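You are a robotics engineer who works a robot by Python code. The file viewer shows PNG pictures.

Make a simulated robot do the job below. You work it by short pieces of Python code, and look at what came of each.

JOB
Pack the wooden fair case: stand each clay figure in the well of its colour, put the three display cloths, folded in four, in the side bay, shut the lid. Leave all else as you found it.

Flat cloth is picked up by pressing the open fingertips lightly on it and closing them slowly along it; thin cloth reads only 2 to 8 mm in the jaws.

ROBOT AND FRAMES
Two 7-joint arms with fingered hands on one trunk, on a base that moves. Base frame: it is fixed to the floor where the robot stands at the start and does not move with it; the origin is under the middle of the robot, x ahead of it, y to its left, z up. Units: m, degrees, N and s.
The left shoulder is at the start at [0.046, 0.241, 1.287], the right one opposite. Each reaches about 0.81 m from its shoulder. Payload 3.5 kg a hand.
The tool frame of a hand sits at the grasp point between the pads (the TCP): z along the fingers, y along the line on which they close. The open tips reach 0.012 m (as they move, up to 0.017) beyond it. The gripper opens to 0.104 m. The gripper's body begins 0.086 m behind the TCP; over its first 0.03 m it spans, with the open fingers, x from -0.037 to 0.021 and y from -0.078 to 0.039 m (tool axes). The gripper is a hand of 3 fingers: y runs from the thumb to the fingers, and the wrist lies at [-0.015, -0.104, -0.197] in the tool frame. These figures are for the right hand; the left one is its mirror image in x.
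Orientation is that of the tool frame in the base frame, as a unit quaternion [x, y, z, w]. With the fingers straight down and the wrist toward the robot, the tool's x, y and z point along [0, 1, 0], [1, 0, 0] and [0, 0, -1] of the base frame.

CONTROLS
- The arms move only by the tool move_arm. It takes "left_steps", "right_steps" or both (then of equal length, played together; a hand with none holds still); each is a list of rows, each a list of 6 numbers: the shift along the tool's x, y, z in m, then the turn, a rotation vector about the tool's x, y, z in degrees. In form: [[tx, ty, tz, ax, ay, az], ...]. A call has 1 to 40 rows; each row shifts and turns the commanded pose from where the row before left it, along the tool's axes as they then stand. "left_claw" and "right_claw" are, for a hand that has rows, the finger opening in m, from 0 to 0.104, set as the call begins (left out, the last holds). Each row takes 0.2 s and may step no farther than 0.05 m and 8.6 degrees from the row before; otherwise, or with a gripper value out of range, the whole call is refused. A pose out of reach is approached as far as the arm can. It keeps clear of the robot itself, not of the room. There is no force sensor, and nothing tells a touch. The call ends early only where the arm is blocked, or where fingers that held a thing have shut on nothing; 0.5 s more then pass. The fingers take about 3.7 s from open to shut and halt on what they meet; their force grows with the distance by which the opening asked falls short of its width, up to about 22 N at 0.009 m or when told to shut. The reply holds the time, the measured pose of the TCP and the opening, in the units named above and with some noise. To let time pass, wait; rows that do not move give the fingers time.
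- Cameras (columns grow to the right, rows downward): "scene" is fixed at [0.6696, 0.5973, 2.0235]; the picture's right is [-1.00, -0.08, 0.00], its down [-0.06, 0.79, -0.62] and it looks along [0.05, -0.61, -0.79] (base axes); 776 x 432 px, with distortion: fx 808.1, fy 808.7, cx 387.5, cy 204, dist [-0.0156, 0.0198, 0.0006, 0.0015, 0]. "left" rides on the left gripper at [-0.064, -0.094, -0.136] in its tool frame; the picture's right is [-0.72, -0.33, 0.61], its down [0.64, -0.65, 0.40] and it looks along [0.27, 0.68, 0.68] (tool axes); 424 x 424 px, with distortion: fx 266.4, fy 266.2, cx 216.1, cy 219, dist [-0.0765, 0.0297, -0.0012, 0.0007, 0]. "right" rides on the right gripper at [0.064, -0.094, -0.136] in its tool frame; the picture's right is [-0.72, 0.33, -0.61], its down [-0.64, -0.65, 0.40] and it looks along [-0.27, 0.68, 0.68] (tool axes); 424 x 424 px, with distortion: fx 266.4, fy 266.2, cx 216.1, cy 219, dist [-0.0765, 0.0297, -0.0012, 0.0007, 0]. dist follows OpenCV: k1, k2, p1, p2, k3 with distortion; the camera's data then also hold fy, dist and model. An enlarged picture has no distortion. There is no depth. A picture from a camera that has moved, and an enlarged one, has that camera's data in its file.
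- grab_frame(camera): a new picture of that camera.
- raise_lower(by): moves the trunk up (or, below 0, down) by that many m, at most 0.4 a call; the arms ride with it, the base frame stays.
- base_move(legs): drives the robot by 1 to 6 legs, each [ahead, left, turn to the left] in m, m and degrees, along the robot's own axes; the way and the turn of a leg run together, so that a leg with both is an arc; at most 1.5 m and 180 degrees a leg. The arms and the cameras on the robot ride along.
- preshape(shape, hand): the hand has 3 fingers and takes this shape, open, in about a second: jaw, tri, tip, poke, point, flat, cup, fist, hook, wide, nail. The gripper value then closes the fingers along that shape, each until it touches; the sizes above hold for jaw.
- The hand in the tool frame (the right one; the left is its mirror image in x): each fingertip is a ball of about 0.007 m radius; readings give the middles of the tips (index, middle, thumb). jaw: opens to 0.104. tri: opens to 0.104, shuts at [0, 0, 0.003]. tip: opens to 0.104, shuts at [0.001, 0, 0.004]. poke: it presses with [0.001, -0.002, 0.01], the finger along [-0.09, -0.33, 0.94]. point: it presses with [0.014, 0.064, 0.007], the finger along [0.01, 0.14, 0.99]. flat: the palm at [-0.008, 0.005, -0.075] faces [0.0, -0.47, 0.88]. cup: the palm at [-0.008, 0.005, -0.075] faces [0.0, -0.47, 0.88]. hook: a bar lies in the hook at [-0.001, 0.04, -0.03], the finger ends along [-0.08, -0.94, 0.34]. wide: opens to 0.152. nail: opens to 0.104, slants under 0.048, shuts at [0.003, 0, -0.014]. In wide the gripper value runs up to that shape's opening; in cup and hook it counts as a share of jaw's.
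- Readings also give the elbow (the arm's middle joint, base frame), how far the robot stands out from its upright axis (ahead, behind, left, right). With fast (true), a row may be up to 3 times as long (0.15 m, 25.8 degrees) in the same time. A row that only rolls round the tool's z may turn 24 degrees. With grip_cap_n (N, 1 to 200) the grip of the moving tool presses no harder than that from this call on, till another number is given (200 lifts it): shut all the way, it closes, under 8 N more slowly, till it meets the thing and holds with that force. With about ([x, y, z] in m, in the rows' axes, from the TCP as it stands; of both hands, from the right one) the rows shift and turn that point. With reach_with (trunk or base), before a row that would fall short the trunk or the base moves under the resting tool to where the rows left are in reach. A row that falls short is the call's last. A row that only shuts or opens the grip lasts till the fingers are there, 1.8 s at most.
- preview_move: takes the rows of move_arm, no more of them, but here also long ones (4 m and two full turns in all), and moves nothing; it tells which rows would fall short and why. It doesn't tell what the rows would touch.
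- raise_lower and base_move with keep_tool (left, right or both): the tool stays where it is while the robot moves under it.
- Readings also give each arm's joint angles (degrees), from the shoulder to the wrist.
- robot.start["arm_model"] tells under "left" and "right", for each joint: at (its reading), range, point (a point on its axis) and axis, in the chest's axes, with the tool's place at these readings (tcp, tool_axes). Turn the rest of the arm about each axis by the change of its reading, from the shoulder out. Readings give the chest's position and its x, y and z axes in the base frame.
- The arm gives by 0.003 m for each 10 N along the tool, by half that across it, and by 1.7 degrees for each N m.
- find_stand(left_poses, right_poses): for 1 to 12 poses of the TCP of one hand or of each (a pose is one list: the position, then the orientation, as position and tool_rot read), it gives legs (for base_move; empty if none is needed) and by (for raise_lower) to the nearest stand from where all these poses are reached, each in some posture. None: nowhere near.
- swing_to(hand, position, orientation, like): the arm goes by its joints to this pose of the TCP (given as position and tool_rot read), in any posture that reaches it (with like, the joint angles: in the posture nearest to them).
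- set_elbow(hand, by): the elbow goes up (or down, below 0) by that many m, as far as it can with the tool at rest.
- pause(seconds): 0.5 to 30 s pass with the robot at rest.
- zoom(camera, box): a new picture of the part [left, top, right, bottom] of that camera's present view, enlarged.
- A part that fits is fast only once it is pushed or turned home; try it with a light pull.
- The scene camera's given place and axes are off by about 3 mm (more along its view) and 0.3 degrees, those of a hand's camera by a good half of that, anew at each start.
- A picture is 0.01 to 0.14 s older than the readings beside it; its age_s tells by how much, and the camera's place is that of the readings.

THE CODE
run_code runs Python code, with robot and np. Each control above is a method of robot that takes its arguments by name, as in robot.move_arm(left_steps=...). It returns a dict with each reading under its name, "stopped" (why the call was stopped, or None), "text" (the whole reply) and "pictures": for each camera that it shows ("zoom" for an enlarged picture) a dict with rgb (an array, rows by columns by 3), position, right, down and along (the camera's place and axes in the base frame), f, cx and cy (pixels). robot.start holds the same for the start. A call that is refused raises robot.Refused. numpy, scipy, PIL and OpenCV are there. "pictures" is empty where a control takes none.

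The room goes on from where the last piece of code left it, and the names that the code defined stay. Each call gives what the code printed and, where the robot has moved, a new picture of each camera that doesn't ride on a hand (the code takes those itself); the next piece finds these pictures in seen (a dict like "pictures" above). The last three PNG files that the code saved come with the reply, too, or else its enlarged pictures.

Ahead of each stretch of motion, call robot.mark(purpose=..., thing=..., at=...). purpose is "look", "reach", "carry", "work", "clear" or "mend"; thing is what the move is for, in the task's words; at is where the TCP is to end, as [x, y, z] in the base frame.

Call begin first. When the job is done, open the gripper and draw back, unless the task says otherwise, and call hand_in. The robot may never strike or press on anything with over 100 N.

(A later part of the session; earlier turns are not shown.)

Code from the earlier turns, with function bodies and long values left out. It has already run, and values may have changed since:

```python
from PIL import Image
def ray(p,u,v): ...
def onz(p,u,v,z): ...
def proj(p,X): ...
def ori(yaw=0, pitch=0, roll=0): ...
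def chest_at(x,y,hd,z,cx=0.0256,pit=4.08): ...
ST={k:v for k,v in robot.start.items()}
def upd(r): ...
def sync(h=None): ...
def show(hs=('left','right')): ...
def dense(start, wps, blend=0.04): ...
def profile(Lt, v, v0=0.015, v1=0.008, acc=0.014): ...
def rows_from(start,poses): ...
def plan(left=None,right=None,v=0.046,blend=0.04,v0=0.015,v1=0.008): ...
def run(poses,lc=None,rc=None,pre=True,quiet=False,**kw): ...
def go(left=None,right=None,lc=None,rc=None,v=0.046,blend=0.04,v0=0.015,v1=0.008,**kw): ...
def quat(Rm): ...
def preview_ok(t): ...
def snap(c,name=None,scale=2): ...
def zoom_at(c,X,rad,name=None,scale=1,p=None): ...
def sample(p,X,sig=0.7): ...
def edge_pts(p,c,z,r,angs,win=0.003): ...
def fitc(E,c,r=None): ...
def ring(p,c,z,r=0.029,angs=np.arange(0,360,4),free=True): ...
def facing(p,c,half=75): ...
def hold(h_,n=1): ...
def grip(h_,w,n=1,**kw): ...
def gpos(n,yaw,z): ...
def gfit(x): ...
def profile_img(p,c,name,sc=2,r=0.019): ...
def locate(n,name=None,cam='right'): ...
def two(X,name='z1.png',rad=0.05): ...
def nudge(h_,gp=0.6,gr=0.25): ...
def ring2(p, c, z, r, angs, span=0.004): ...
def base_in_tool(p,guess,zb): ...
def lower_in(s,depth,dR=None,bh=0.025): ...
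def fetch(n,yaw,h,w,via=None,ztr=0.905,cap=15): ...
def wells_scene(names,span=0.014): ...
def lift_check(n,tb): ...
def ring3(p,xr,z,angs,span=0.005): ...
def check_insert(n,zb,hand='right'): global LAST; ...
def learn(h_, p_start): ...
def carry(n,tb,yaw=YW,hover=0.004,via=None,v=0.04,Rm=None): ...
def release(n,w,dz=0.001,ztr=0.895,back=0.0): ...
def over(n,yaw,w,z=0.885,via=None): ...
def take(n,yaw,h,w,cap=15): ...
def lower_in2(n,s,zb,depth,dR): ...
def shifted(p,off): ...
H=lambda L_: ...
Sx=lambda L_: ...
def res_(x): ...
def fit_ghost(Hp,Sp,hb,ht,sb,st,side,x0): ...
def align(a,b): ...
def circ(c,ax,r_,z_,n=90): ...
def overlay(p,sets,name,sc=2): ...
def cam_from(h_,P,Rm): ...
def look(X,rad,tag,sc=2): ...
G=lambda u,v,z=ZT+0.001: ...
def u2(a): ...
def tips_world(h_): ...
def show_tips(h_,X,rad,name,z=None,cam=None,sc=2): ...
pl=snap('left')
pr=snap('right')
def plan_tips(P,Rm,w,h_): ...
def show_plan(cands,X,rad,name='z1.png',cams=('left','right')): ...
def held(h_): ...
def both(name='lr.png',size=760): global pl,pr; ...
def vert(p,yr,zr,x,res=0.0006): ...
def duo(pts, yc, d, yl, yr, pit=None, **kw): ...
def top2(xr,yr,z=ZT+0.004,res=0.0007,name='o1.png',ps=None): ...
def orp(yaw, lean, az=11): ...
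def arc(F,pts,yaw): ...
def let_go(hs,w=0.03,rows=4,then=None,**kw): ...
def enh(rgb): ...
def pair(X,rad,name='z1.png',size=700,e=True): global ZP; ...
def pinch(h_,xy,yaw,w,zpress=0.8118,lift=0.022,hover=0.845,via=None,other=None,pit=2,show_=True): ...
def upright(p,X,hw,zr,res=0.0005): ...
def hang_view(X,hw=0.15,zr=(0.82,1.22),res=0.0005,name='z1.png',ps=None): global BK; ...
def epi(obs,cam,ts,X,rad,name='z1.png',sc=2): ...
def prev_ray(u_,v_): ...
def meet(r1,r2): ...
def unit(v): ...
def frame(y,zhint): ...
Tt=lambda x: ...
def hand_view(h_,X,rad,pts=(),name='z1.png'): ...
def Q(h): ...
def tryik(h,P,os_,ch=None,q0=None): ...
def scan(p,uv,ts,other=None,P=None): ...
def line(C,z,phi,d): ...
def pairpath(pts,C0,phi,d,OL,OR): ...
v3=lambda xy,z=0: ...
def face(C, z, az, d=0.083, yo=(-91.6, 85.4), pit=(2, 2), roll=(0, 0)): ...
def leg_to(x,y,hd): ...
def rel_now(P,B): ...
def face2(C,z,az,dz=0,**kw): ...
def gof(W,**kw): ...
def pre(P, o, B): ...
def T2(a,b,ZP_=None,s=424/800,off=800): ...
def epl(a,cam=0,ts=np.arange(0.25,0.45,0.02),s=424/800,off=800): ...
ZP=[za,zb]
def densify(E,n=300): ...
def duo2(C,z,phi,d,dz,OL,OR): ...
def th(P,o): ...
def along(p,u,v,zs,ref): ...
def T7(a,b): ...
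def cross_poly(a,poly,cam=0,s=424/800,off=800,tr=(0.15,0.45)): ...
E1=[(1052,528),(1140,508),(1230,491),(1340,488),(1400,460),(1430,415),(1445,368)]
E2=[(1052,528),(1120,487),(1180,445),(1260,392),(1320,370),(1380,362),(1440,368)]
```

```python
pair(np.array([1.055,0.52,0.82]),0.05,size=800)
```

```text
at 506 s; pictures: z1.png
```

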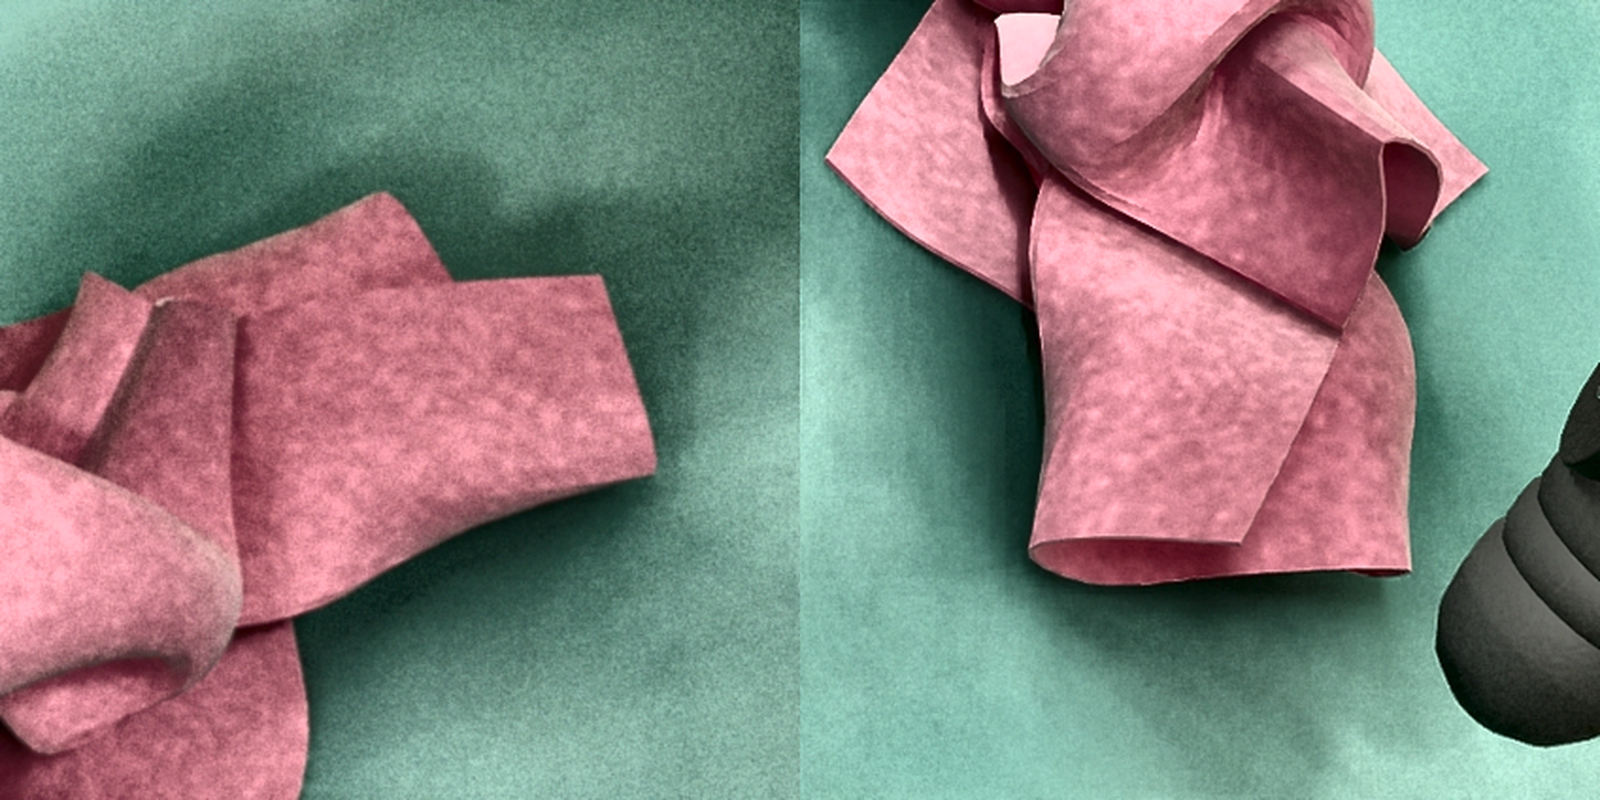

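```python
print('C',T2((600,275),(1241,543)))
print('tip2',T2((238,316),(1342,328)))
Eu=[(1241,543),(1290,440),(1338,340)]
for a in [(520,278),(450,283),(350,290),(260,310)]: print('U',a,cross_poly(a,Eu))
Ef=[(1241,543),(1150,539),(1070,537),(1040,541),(1029,553)]
for a in [(620,330),(640,390),(652,440),(655,470)]: print('F',a,cross_poly(a,Ef))
Eb=[(1029,553),(1050,575),(1100,584),(1200,578),(1300,572),(1411,571)]
for a in [(450,278),(420,232),(388,194)]: print('B',a,cross_poly(a,Eb))
for B in [(0.43,0.55,0),(0.43,0.52,0),(0.43,0.52,5)]:
    ch=chest_at(*B,1.188,0.044,8.2); print(B)
    tryik('right',[1.047,0.512,0.822],[(-15,0,0),(-15,0,15),(-10,0,25)],ch)
```

```text
C (array([1.0462, 0.4948, 0.8272]), [0.0007, 0.0007])
tip2 (array([1.0723, 0.5264, 0.8318]), [0.0008, 0.0008])
U (520, 278) [([1.0485, 0.5022, 0.8348], [1281.0, 458.0])]
U (450, 283) [([1.0527, 0.5079, 0.8369], [1303.0, 412.0])]
U (350, 290) [([1.0588, 0.5164, 0.84], [1335.0, 345.0])]
U (260, 310) []
F (620, 330) [([1.0418, 0.4972, 0.8231], [1192.0, 541.0])]
F (640, 390) [([1.0368, 0.5001, 0.8179], [1126.0, 539.0])]
F (652, 440) [([1.0331, 0.5028, 0.8132], [1073.0, 537.0])]
F (655, 470) [([1.0317, 0.5045, 0.8096], [1043.0, 540.0])]
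B (450, 278) [([1.0709, 0.5011, 0.8128], [1308.0, 573.0])]
B (420, 232) [([1.0772, 0.4995, 0.8167], [1367.0, 571.0])]
B (388, 194) []
(0.43, 0.55, 0)
r [1.047 0.512 0.822] (-15, 0, 0) [  84.    5. -102.   63.   44.  -67.   89.] e 0.0 m 28 el [0.79 0.31 1.11]
r [1.047 0.512 0.822] (-15, 0, 15) [ 79.  16. -95.  74.  36. -58.  97.] e 0.0 m 39 el [0.78 0.26 1.09]
r [1.047 0.512 0.822] (-10, 0, 25) [ 74.  22. -89.  77.  34. -46.  94.] e 0.0 m 45 el [0.76 0.22 1.07]
(0.43, 0.52, 0)
r [1.047 0.512 0.822] (-15, 0, 0) [ 81.  -0. -96.  57.  41. -69.  86.] e 0.0 m 23 el [0.78 0.31 1.09]
r [1.047 0.512 0.822] (-15, 0, 15) [ 79.  11. -96.  70.  36. -59.  98.] e 0.0 m 34 el [0.78 0.25 1.09]
r [1.047 0.512 0.822] (-10, 0, 25) [ 74.  17. -90.  74.  33. -47.  95.] e 0.0 m 40 el [0.76 0.22 1.06]
(0.43, 0.52, 5)
r [1.047 0.512 0.822] (-15, 0, 0) [  84.    8. -102.   66.   43.  -70.   94.] e 0.0 m 31 el [0.81 0.3  1.11]
r [1.047 0.512 0.822] (-15, 0, 15) [ 79.  19. -95.  77.  34. -62. 102.] e 0.0 m 42 el [0.8  0.24 1.09]
r [1.047 0.512 0.822] (-10, 0, 25) [ 73.  25. -89.  81.  30. -50. 100.] e 0.0 m 48 el [0.78 0.21 1.06]
at 506 s; pictures: none, as the robot has not moved
```

```python
robot.mark(purpose='reach',thing='pink display cloth',at=[1.044,0.5155,0.824])
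ch=chest_at(0.43,0.53,2,1.188,0.044,8.2)
tryik('right',[1.044,0.5155,0.824],[(-25,0,12),(-30,0,15),(-34,0,15)],ch)
leg=leg_to(0.43,0.53,2.0); print(leg)
r=upd(robot.base_move(legs=[leg],keep_tool='both')); sync(); show(('left','right'))
```

```text
r [1.044 0.516 0.824] (-25, 0, 12) [ 81.  10. -97.  71.  36. -69. 107.] e 0.0 m 33 el [0.79 0.28 1.09]
r [1.044 0.516 0.824] (-30, 0, 15) [ 79.  10. -96.  72.  34. -71. 113.] e 0.0 m 33 el [0.79 0.28 1.09]
r [1.044 0.516 0.824] (-34, 0, 15) [ 79.   9. -96.  70.  34. -74. 117.] e 0.0 m 32 el [0.79 0.28 1.09]
[0.024541619188525637, 0.21411519092775017, 2.0]
left [0.9989 0.629  0.9293] ypr [ 0.2  5.8 -0.1] err mm [0. 0. 0.] w 0.0394 q [84.6, 27.3, -85.6, 99.7, 36.7, -76.6, 74.9] el [0.752, 0.895, 1.12]
right [0.9199 0.3787 0.95  ] ypr [48.2 11.8 -0. ] err mm [0. 0. 0.] w 0.0412 q [105.1, 62.1, -111.0, 119.9, 66.4, -28.6, 24.6] el [0.677, 0.043, 1.194]
t 511.6 stopped None base [0.422, 0.5272, 2.3] chest [0.4727, 0.5302, 1.1872] [ 0.9889  0.0403 -0.1429]
at 512 s; pictures: scene
```

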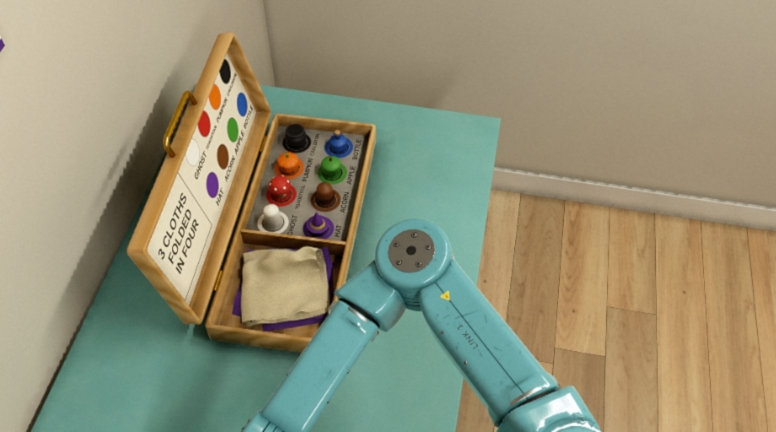

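```python
OG=ori(-27,0,12); PG=np.array([1.044,0.5155,0.824])
r=go(left=[(np.r_[0.98,0.74,0.93],ori(-20,6,-10))],right=[(np.r_[0.99,0.45,0.92],ori(5,6,8)),(PG-0.052*OG[:,2],OG)],rc=0.036)
nudge('right')
both()
pair(np.array([1.05,0.515,0.83]),0.05,size=800)
```

```text
left [0.9798 0.7402 0.9302] ypr [-19.8   5.9  -9.8] err mm [-0.2  0.2  0.2] w 0.0394 q [81.7, 54.1, -82.1, 103.0, 63.7, -45.1, 37.0] el [0.666, 1.007, 1.131]
right [1.0386 0.5061 0.8748] ypr [-27.   -0.1  11.9] err mm [-0.5  0.2 -0.1] w 0.0368 q [84.3, 13.9, -92.5, 79.0, 38.7, -77.4, 106.9] el [0.794, 0.258, 1.111]
t 514.6 stopped None base [0.422, 0.5272, 2.3] chest [0.4727, 0.5301, 1.1872] [ 0.9889  0.0403 -0.1428]
at 515 s; pictures: scene, lr.png, z1.png
```

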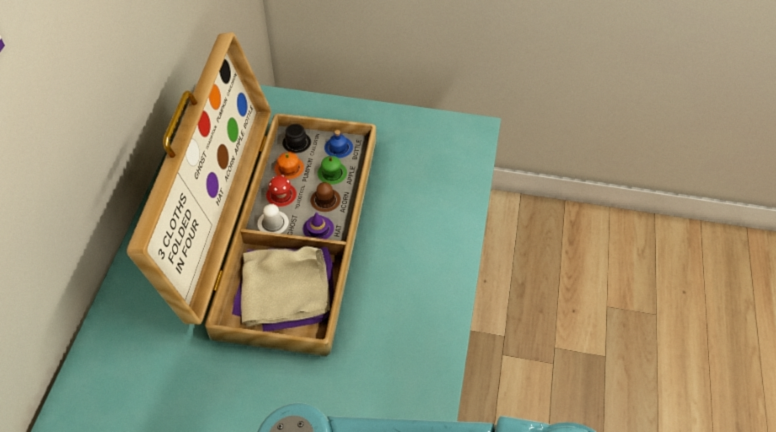

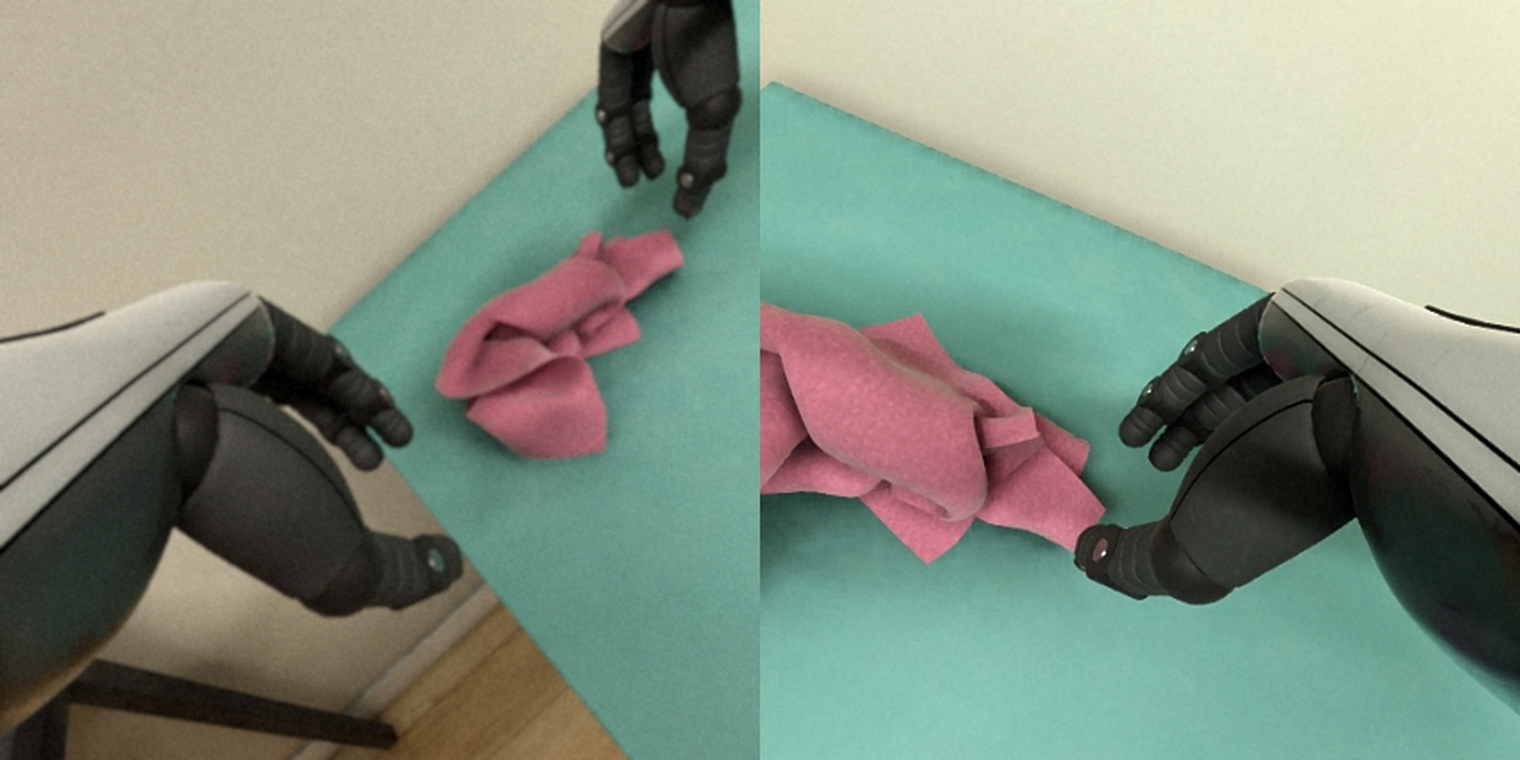

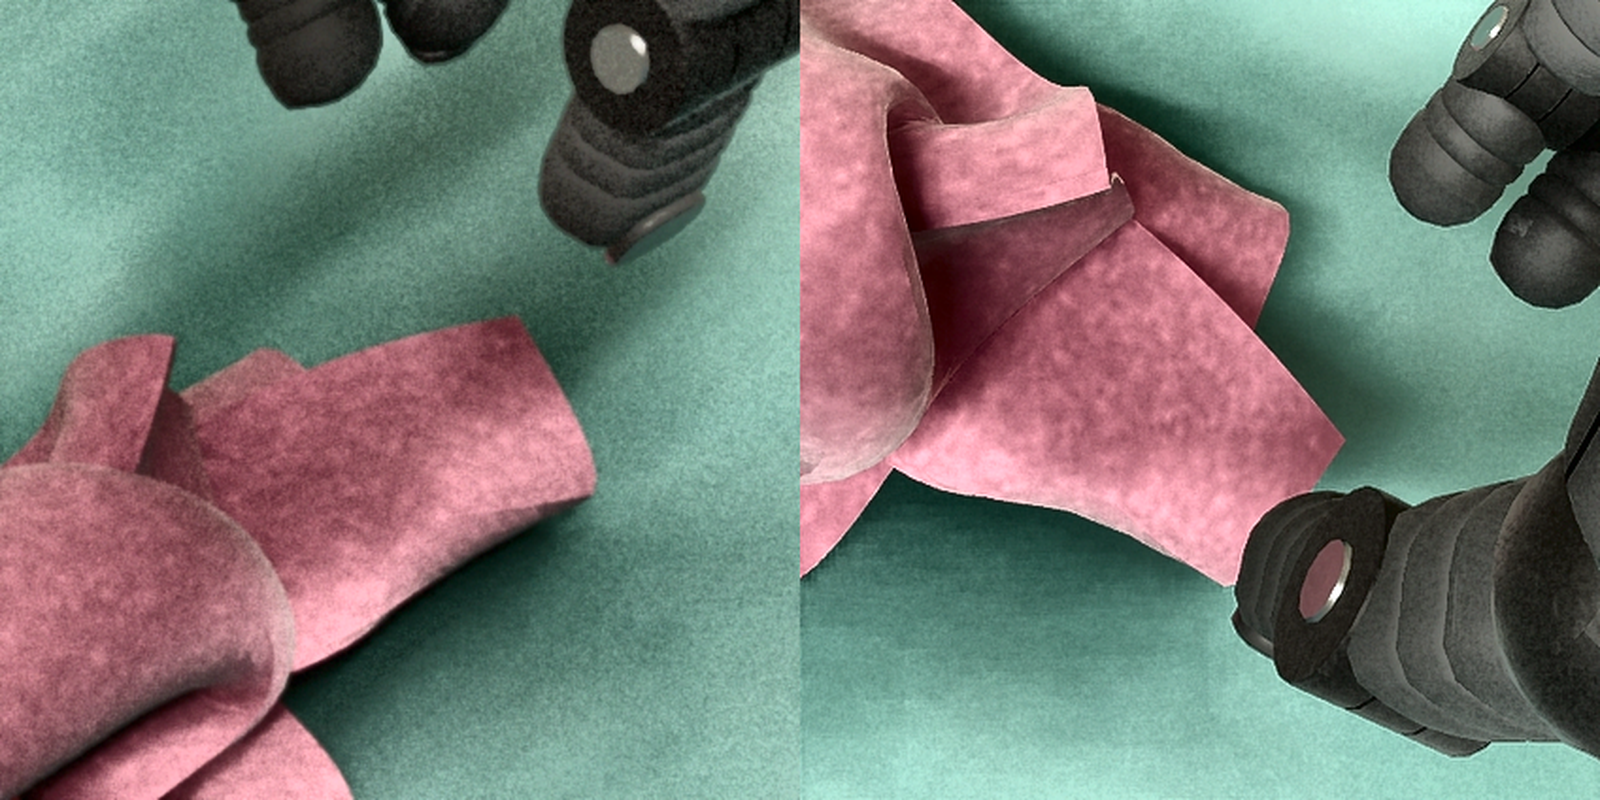

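```python
print('C',T2((519,316),(1345,441)))
s=424/800
o,d=ray(ZP[1],(1345-800)*s,441*s); print('C on z .8275',onz(ZP[1],(1345-800)*s,441*s,0.8275))
for uv in [(1256,330),(1135,218)]:
    print(uv,[onz(ZP[1],(uv[0]-800)*s,uv[1]*s,z).round(4).tolist() for z in (0.82,0.826,0.832)])
for a in [(400,338),(305,368),(200,405)]: print(a,cross_poly(a,[(1345,441),(1256,330),(1135,218)]))
print('fold end',onz(ZP[1],(1228-800)*s,587*s,0.808))
print('tips at goal',(PG+(OG@np.array(ST['right_fingertips']).T).T).round(4))
```

```text
C (array([1.045 , 0.4968, 0.8305]), [0.0002, 0.0002])
C on z .8275 [1.0464 0.4957 0.8275]
(1256, 330) [[1.0643, 0.5053, 0.82], [1.0615, 0.5075, 0.826], [1.0587, 0.5097, 0.832]]
(1135, 218) [[1.0791, 0.5231, 0.82], [1.0758, 0.5248, 0.826], [1.0725, 0.5265, 0.832]]
(400, 338) [([1.0537, 0.5077, 0.8349], [1279.0, 359.0])]
(305, 368) [([1.0609, 0.5171, 0.8367], [1215.0, 292.0])]
(200, 405) [([1.0684, 0.5286, 0.8391], [1135.0, 220.0])]
fold end [1.0322 0.505  0.808 ]
tips at goal [[1.0692 0.5105 0.8214]
 [1.0624 0.4944 0.8176]
 [1.021  0.5282 0.8217]]
at 515 s; pictures: none, as the robot has not moved
```

```python
PG=np.array([1.0457,0.5172,0.825])
r=go(right=[(PG,OG)],v=0.014,v1=0.005)
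grip('right',0.0,grip_cap_n=22,quiet=True)
if ST['right_gripper_width']>0.012: grip('right',0.0,quiet=True)
print(held('right'))
robot.mark(purpose='carry',thing='pink display cloth',at=[1.0,0.45,1.17])
r=go(right=[(PG+[-0.002,-0.002,0.04],OG)],v=0.01,v0=0.005)
print(held('right'),ST['right_fingertips'])
both()
pair(np.array([1.05,0.52,0.845]),0.06,size=800)
```

```text
right [1.0458 0.5175 0.8255] ypr [-26.8   0.   11.9] err mm [0.1 0.3 0.5] w 0.0368 q [80.0, 9.2, -95.2, 69.4, 35.8, -71.1, 107.5] el [0.789, 0.283, 1.088]
t 515.9 stopped None base [0.422, 0.5272, 2.3] chest [0.4728, 0.5302, 1.1873] [ 0.9889  0.0403 -0.1428]
7.1
right [1.0432 0.5159 0.865 ] ypr [-26.8   0.   11.9] err mm [-0.5  0.7  0. ] w 0.0 q [84.0, 11.3, -93.9, 75.1, 38.9, -75.5, 107.0] el [0.795, 0.271, 1.108]
t 519.8 stopped None base [0.422, 0.5273, 2.3] chest [0.4728, 0.5301, 1.1872] [ 0.9889  0.0403 -0.1429]
7.1 [[0.007, 0.0017, 0.0039], [-0.0098, 0.0013, 0.0042], [-0.0006, -0.0056, 0.0028]]
at 520 s; pictures: scene, lr.png, z1.png
```

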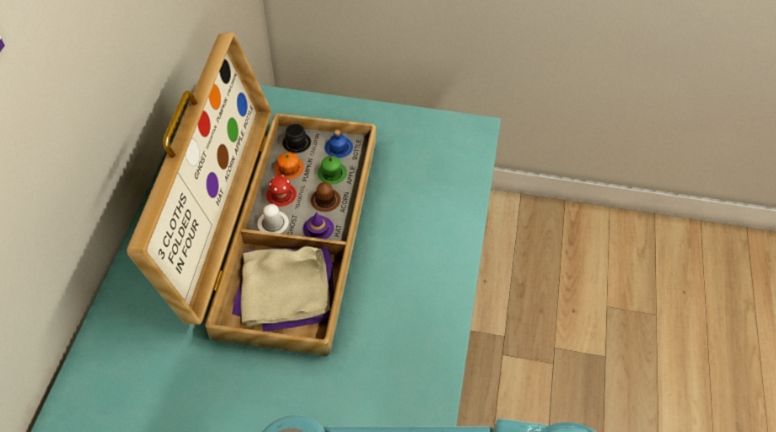

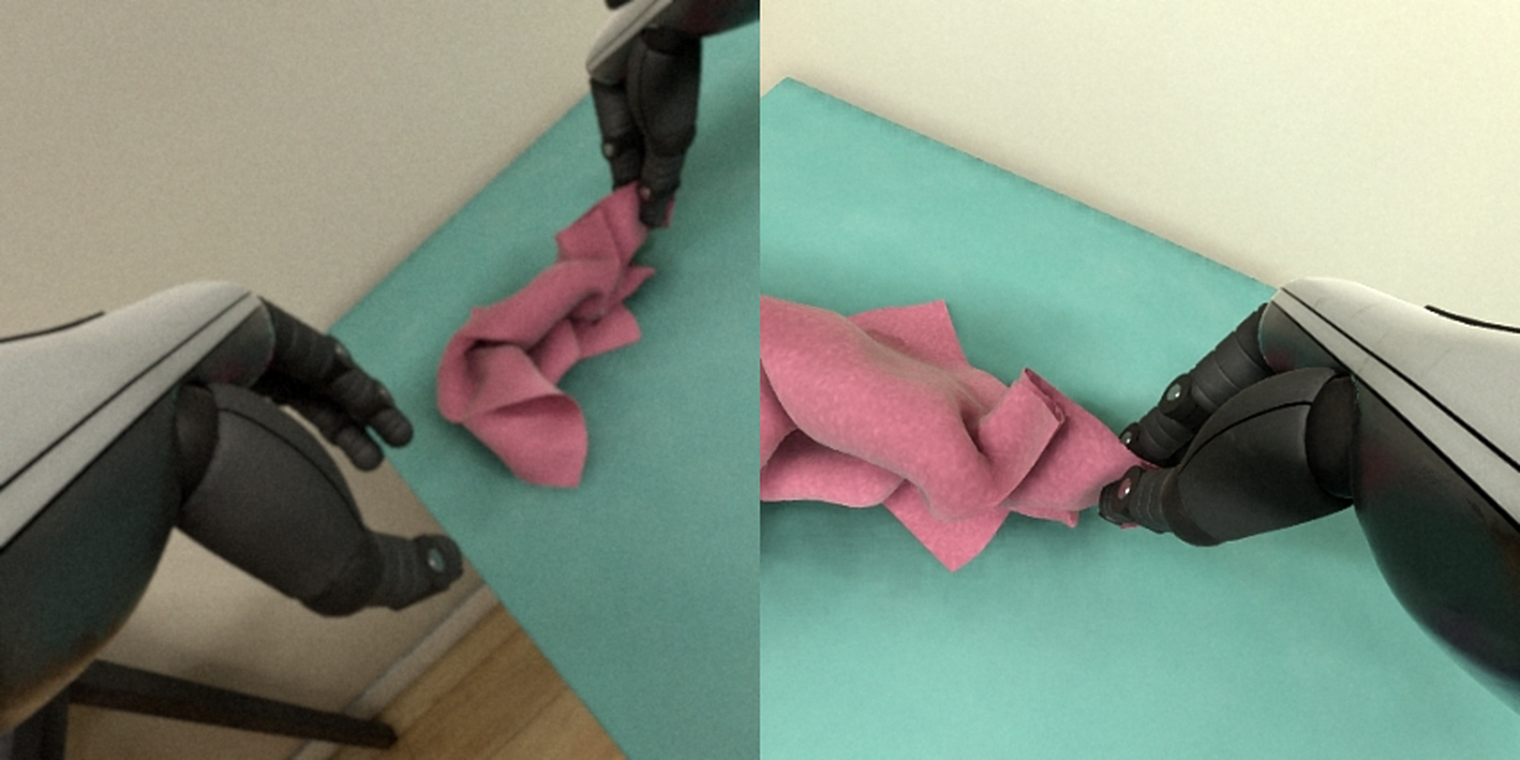

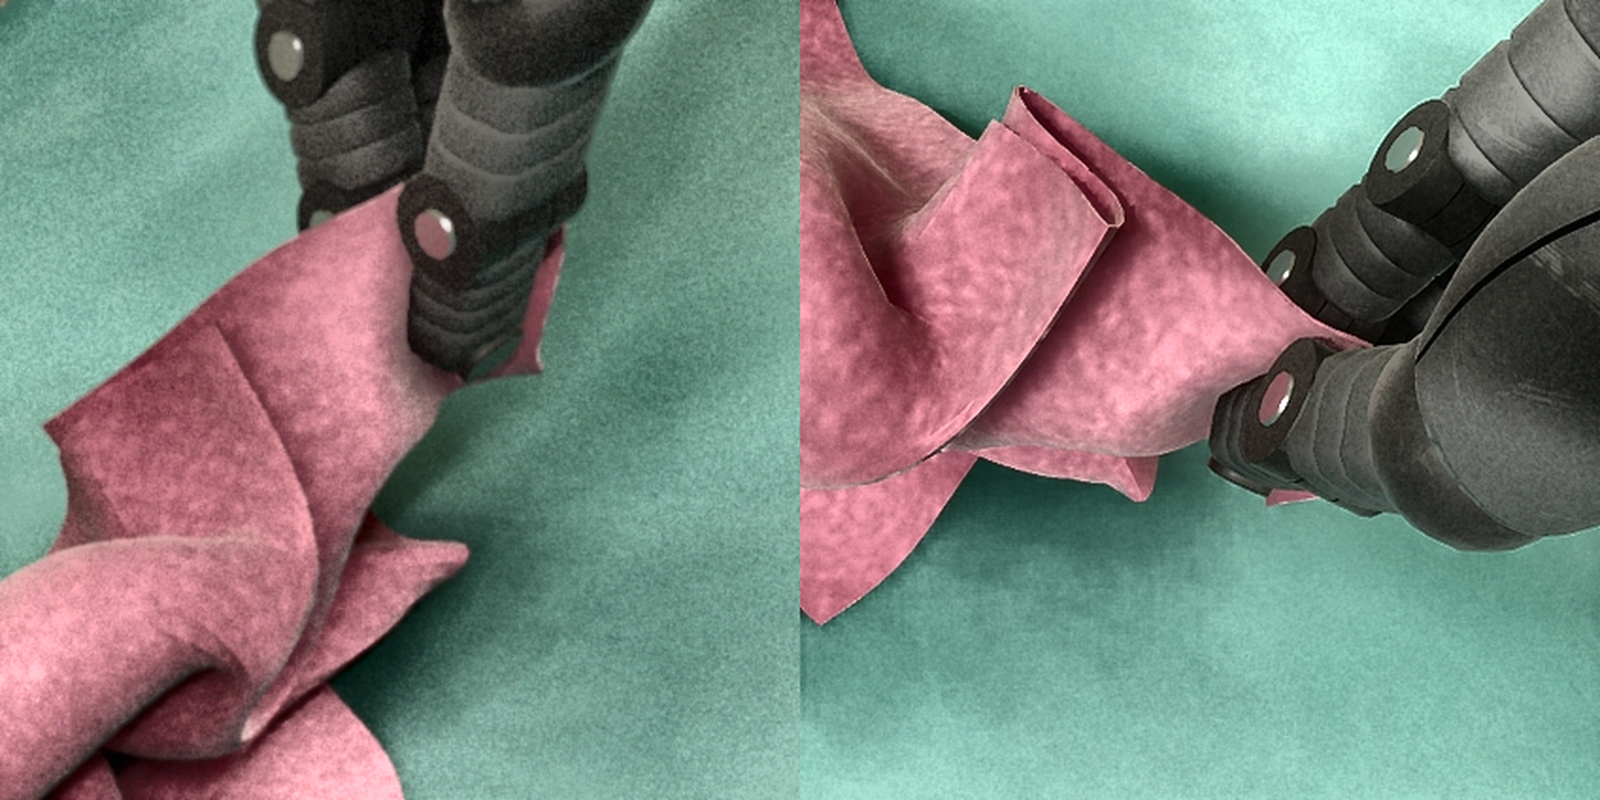

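```python
tryik('right',[0.92,0.46,1.21],[(0,25,20),(10,25,25),(0,35,25),(20,20,30),(-10,30,30)])
tryik('left',[0.91,0.66,0.96],[(0,5,-55),(-10,10,-50),(10,5,-55)])
```

```text
r [0.92 0.46 1.21] (0, 25, 20) [117.  40. -76. 129.  54. -90. 101.] e 0.0 m 15 el [0.74 0.13 1.27]
r [0.92 0.46 1.21] (10, 25, 25) [103.  46. -63. 130.  55. -81.  90.] e 0.0 m 14 el [0.74 0.1  1.22]
r [0.92 0.46 1.21] (0, 35, 25) [121.  41. -86. 136.  42. -91. 116.] e 0.0 m 8 el [0.74 0.12 1.28]
r [0.92 0.46 1.21] (20, 20, 30) [100.  51. -61. 123.  70. -66.  75.] e 0.0 m 21 el [0.72 0.08 1.21]
r [0.92 0.46 1.21] (-10, 30, 30) [133.  37. -96. 134.  50. -91. 131.] e 0.0 m 10 el [0.72 0.14 1.33]
l [0.91 0.66 0.96] (0, 5, -55) [ 48.  60. -57. 121.  46. -28.  85.] e 0.0 m 23 el [0.6  1.02 1.06]
l [0.91 0.66 0.96] (-10, 10, -50) [ 57.  61. -66. 119.  54. -25.  74.] e 0.0 m 25 el [0.61 1.03 1.08]
l [0.91 0.66 0.96] (10, 5, -55) [ 35.  54. -44. 127.  27. -41.  98.] e 0.0 m 17 el [0.58 1.01 1.02]
at 520 s; pictures: none, as the robot has not moved
```

```python
robot.mark(purpose='carry',thing='pink display cloth',at=[0.97,0.47,1.205])
r=go(right=[(np.r_[1.03,0.51,1.0],ori(-15,8,15)),(np.r_[0.97,0.47,1.205],ori(5,22,22))],left=[(np.r_[0.95,0.69,0.97],ori(-5,6,-50))],v=0.03,lc=0.044)
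robot.pause(seconds=1.0)
print(held('right'))
both()
hang_view(np.array([0.97,0.47,1.0]),hw=0.15,zr=(0.79,1.24),res=0.0005,ps=[pl,pr])
```

```text
left [0.9502 0.6893 0.9701] ypr [ -5.2   6.2 -49.9] err mm [ 0.2 -0.7  0.1] w 0.043 q [69.6, 61.2, -75.0, 109.7, 72.1, -22.8, 62.0] el [0.625, 1.028, 1.11]
right [0.97   0.4696 1.2048] ypr [ 5.3 22.2 21.8] err mm [ 0.  -0.4 -0.2] w 0.0 q [110.5, 40.3, -74.3, 117.5, 54.6, -77.6, 88.9] el [0.75, 0.127, 1.246]
t 523.6 stopped None base [0.422, 0.5272, 2.3] chest [0.4726, 0.53, 1.1881] [ 0.989   0.0403 -0.1423]
6.2
[array([0.8466, 0.754 , 1.1006]), array([0.8287, 0.4832, 1.3122])]
at 525 s; pictures: scene, lr.png, z1.png
```

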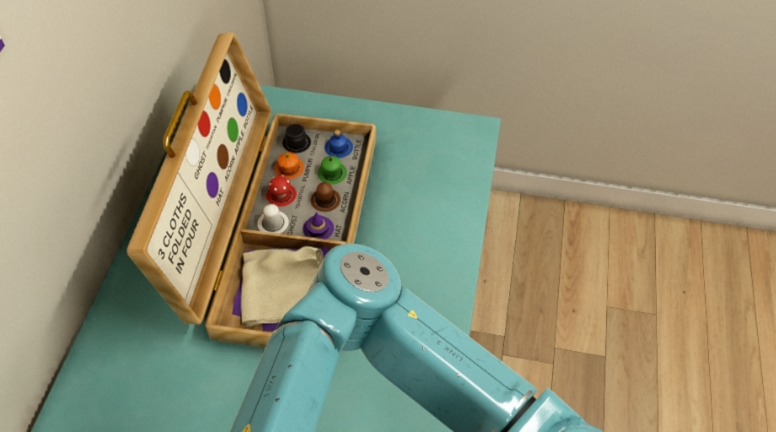

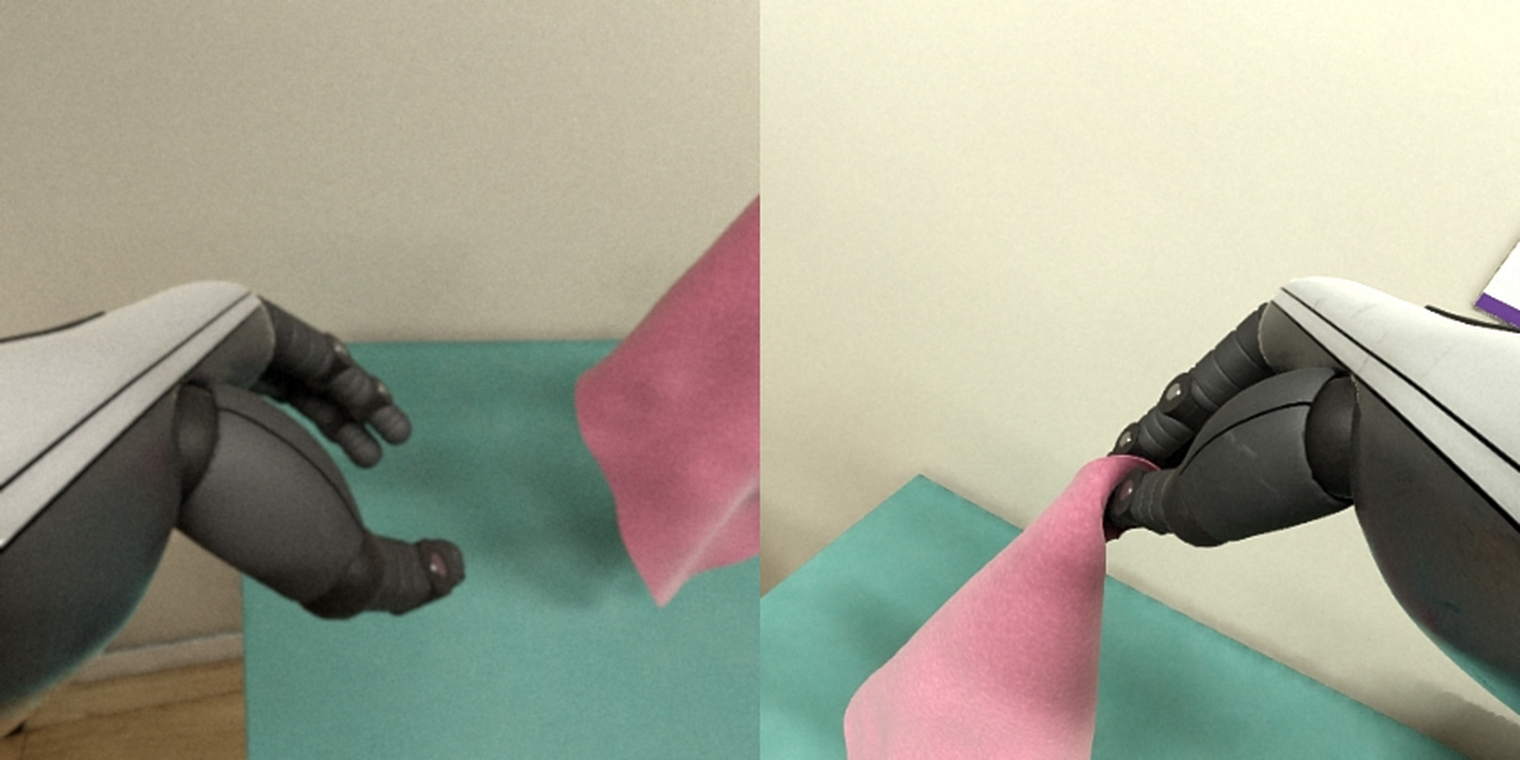

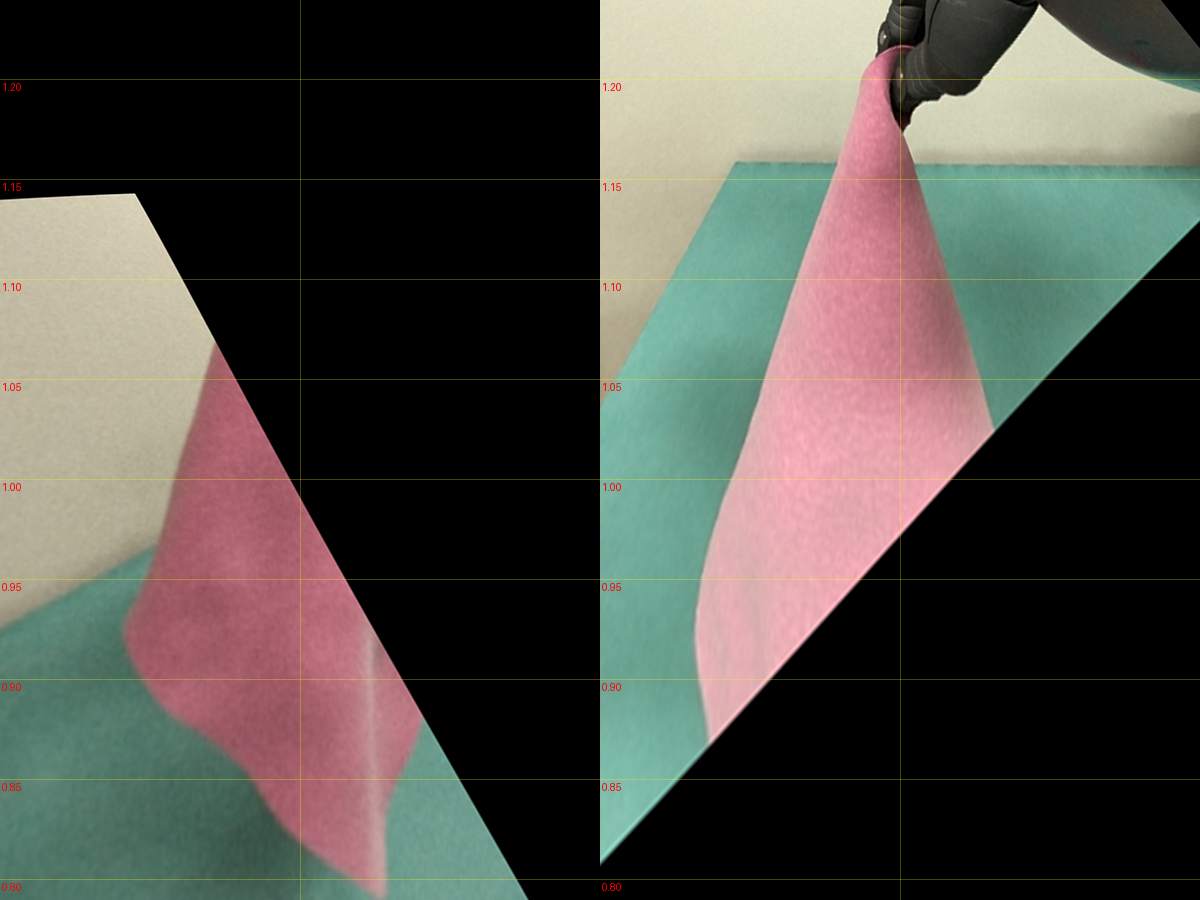

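```python
tryik('right',[0.97,0.47,1.205],[(65,22,22),(75,20,15),(80,22,10),(90,20,10)])
r=go(right=[(np.r_[0.97,0.47,1.21],ori(70,21,16))],left=[(np.r_[0.95,0.69,0.975],ori(-20,6,-55))],v=0.025)
robot.pause(seconds=1.0)
print(held('right'))
both()
hang_view(np.array([0.97,0.47,1.0]),hw=0.15,zr=(0.79,1.24),res=0.0005,ps=[pl,pr])
```

```text
r [0.97  0.47  1.205] (65, 22, 22) [ 88.  30. -40.  80. 102. -77.  -3.] e 0.0 m 38 el [0.78 0.17 1.16]
r [0.97  0.47  1.205] (75, 20, 15) [ 91.  25. -39.  72. 103. -86. -17.] e 0.0 m 29 el [0.79 0.19 1.17]
r [0.97  0.47  1.205] (80, 22, 10) [ 91.  26. -41.  72. 107. -84. -24.] e 0.0 m 31 el [0.79 0.19 1.17]
r [0.97  0.47  1.205] (90, 20, 10) [ 98.  23. -49.  58. 116. -91. -37.] e 0.0 m 24 el [0.79 0.21 1.2 ]
left [0.9493 0.69   0.9749] ypr [-20.   6. -55.] err mm [-0.7  0.  -0.1] w 0.043 q [63.6, 55.3, -63.9, 94.6, 118.6, -35.7, 10.0] el [0.639, 1.011, 1.086]
right [0.9699 0.4694 1.2106] ypr [69.9 20.9 16.1] err mm [-0.1 -0.6  0.6] w 0.0 q [99.4, 34.8, -58.8, 77.1, 116.2, -71.0, -13.9] el [0.769, 0.15, 1.206]
t 531.8 stopped None base [0.422, 0.5273, 2.3] chest [0.4723, 0.5302, 1.1883] [ 0.9891  0.0403 -0.1418]
3.8
[array([0.8698, 0.7888, 1.1001]), array([0.8887, 0.3538, 1.3173])]
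at 533 s; pictures: scene, lr.png, z1.png
```

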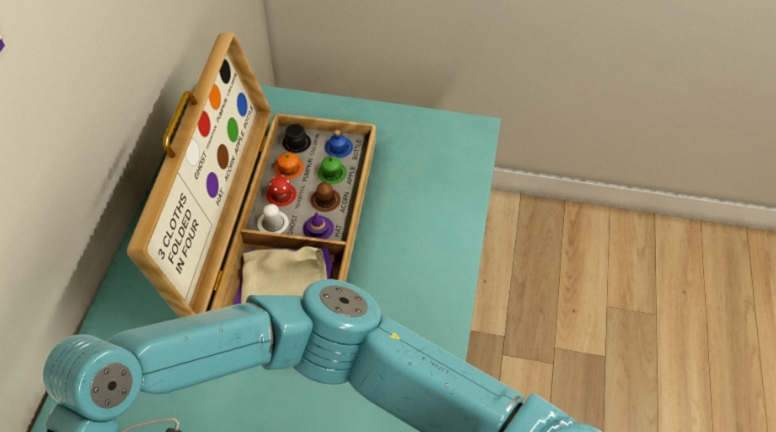

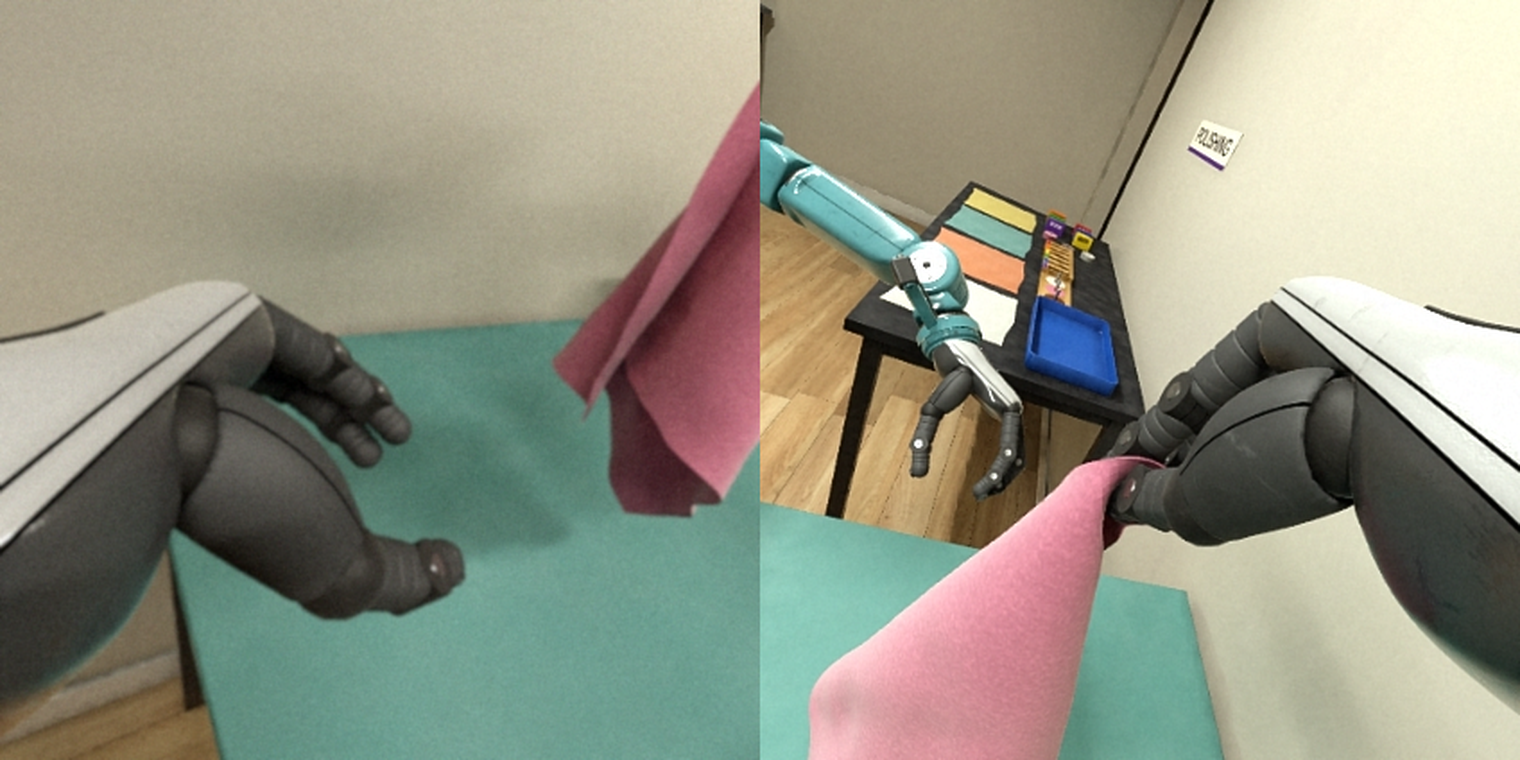

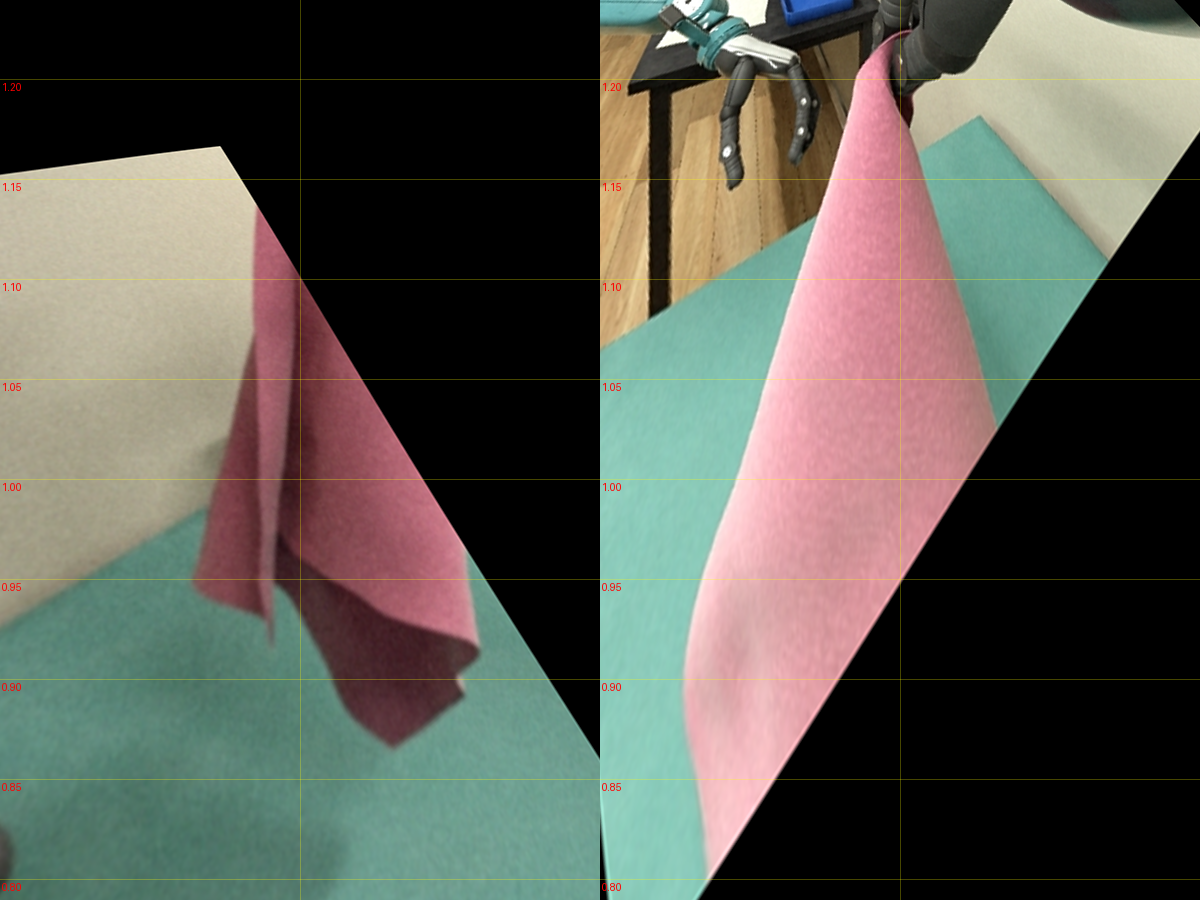

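```python
Xc=np.array([1.0,0.52,0.96])
Z1=zoom_at('left',Xc,0.09)
robot.mark(purpose='reach',thing='pink display cloth',at=[0.97,0.62,0.985])
r=go(left=[(np.r_[0.965,0.625,0.985],ori(5,6,-55))],v=0.025)
Z2=zoom_at('left',Xc,0.09)
ZP=[Z1,Z2]
Image.fromarray(np.hstack([enh(p['rgb']) for p in ZP])).resize((1600,800),Image.LANCZOS).save('z1.png')
both()
print(Z1['position'],Z2['position'])
```

```text
left [0.9642 0.6254 0.9848] ypr [  5.4   5.6 -54.8] err mm [-0.8  0.4 -0.2] w 0.043 q [62.2, 50.2, -66.3, 115.5, 34.2, -36.1, 101.9] el [0.653, 0.993, 1.068]
t 535.5 stopped None base [0.422, 0.5273, 2.3] chest [0.4729, 0.5302, 1.1865] [ 0.9888  0.0403 -0.1434]
[0.8698 0.7888 1.1001] [0.8507 0.6809 1.1107]
at 536 s; pictures: scene, z1.png, lr.png
```

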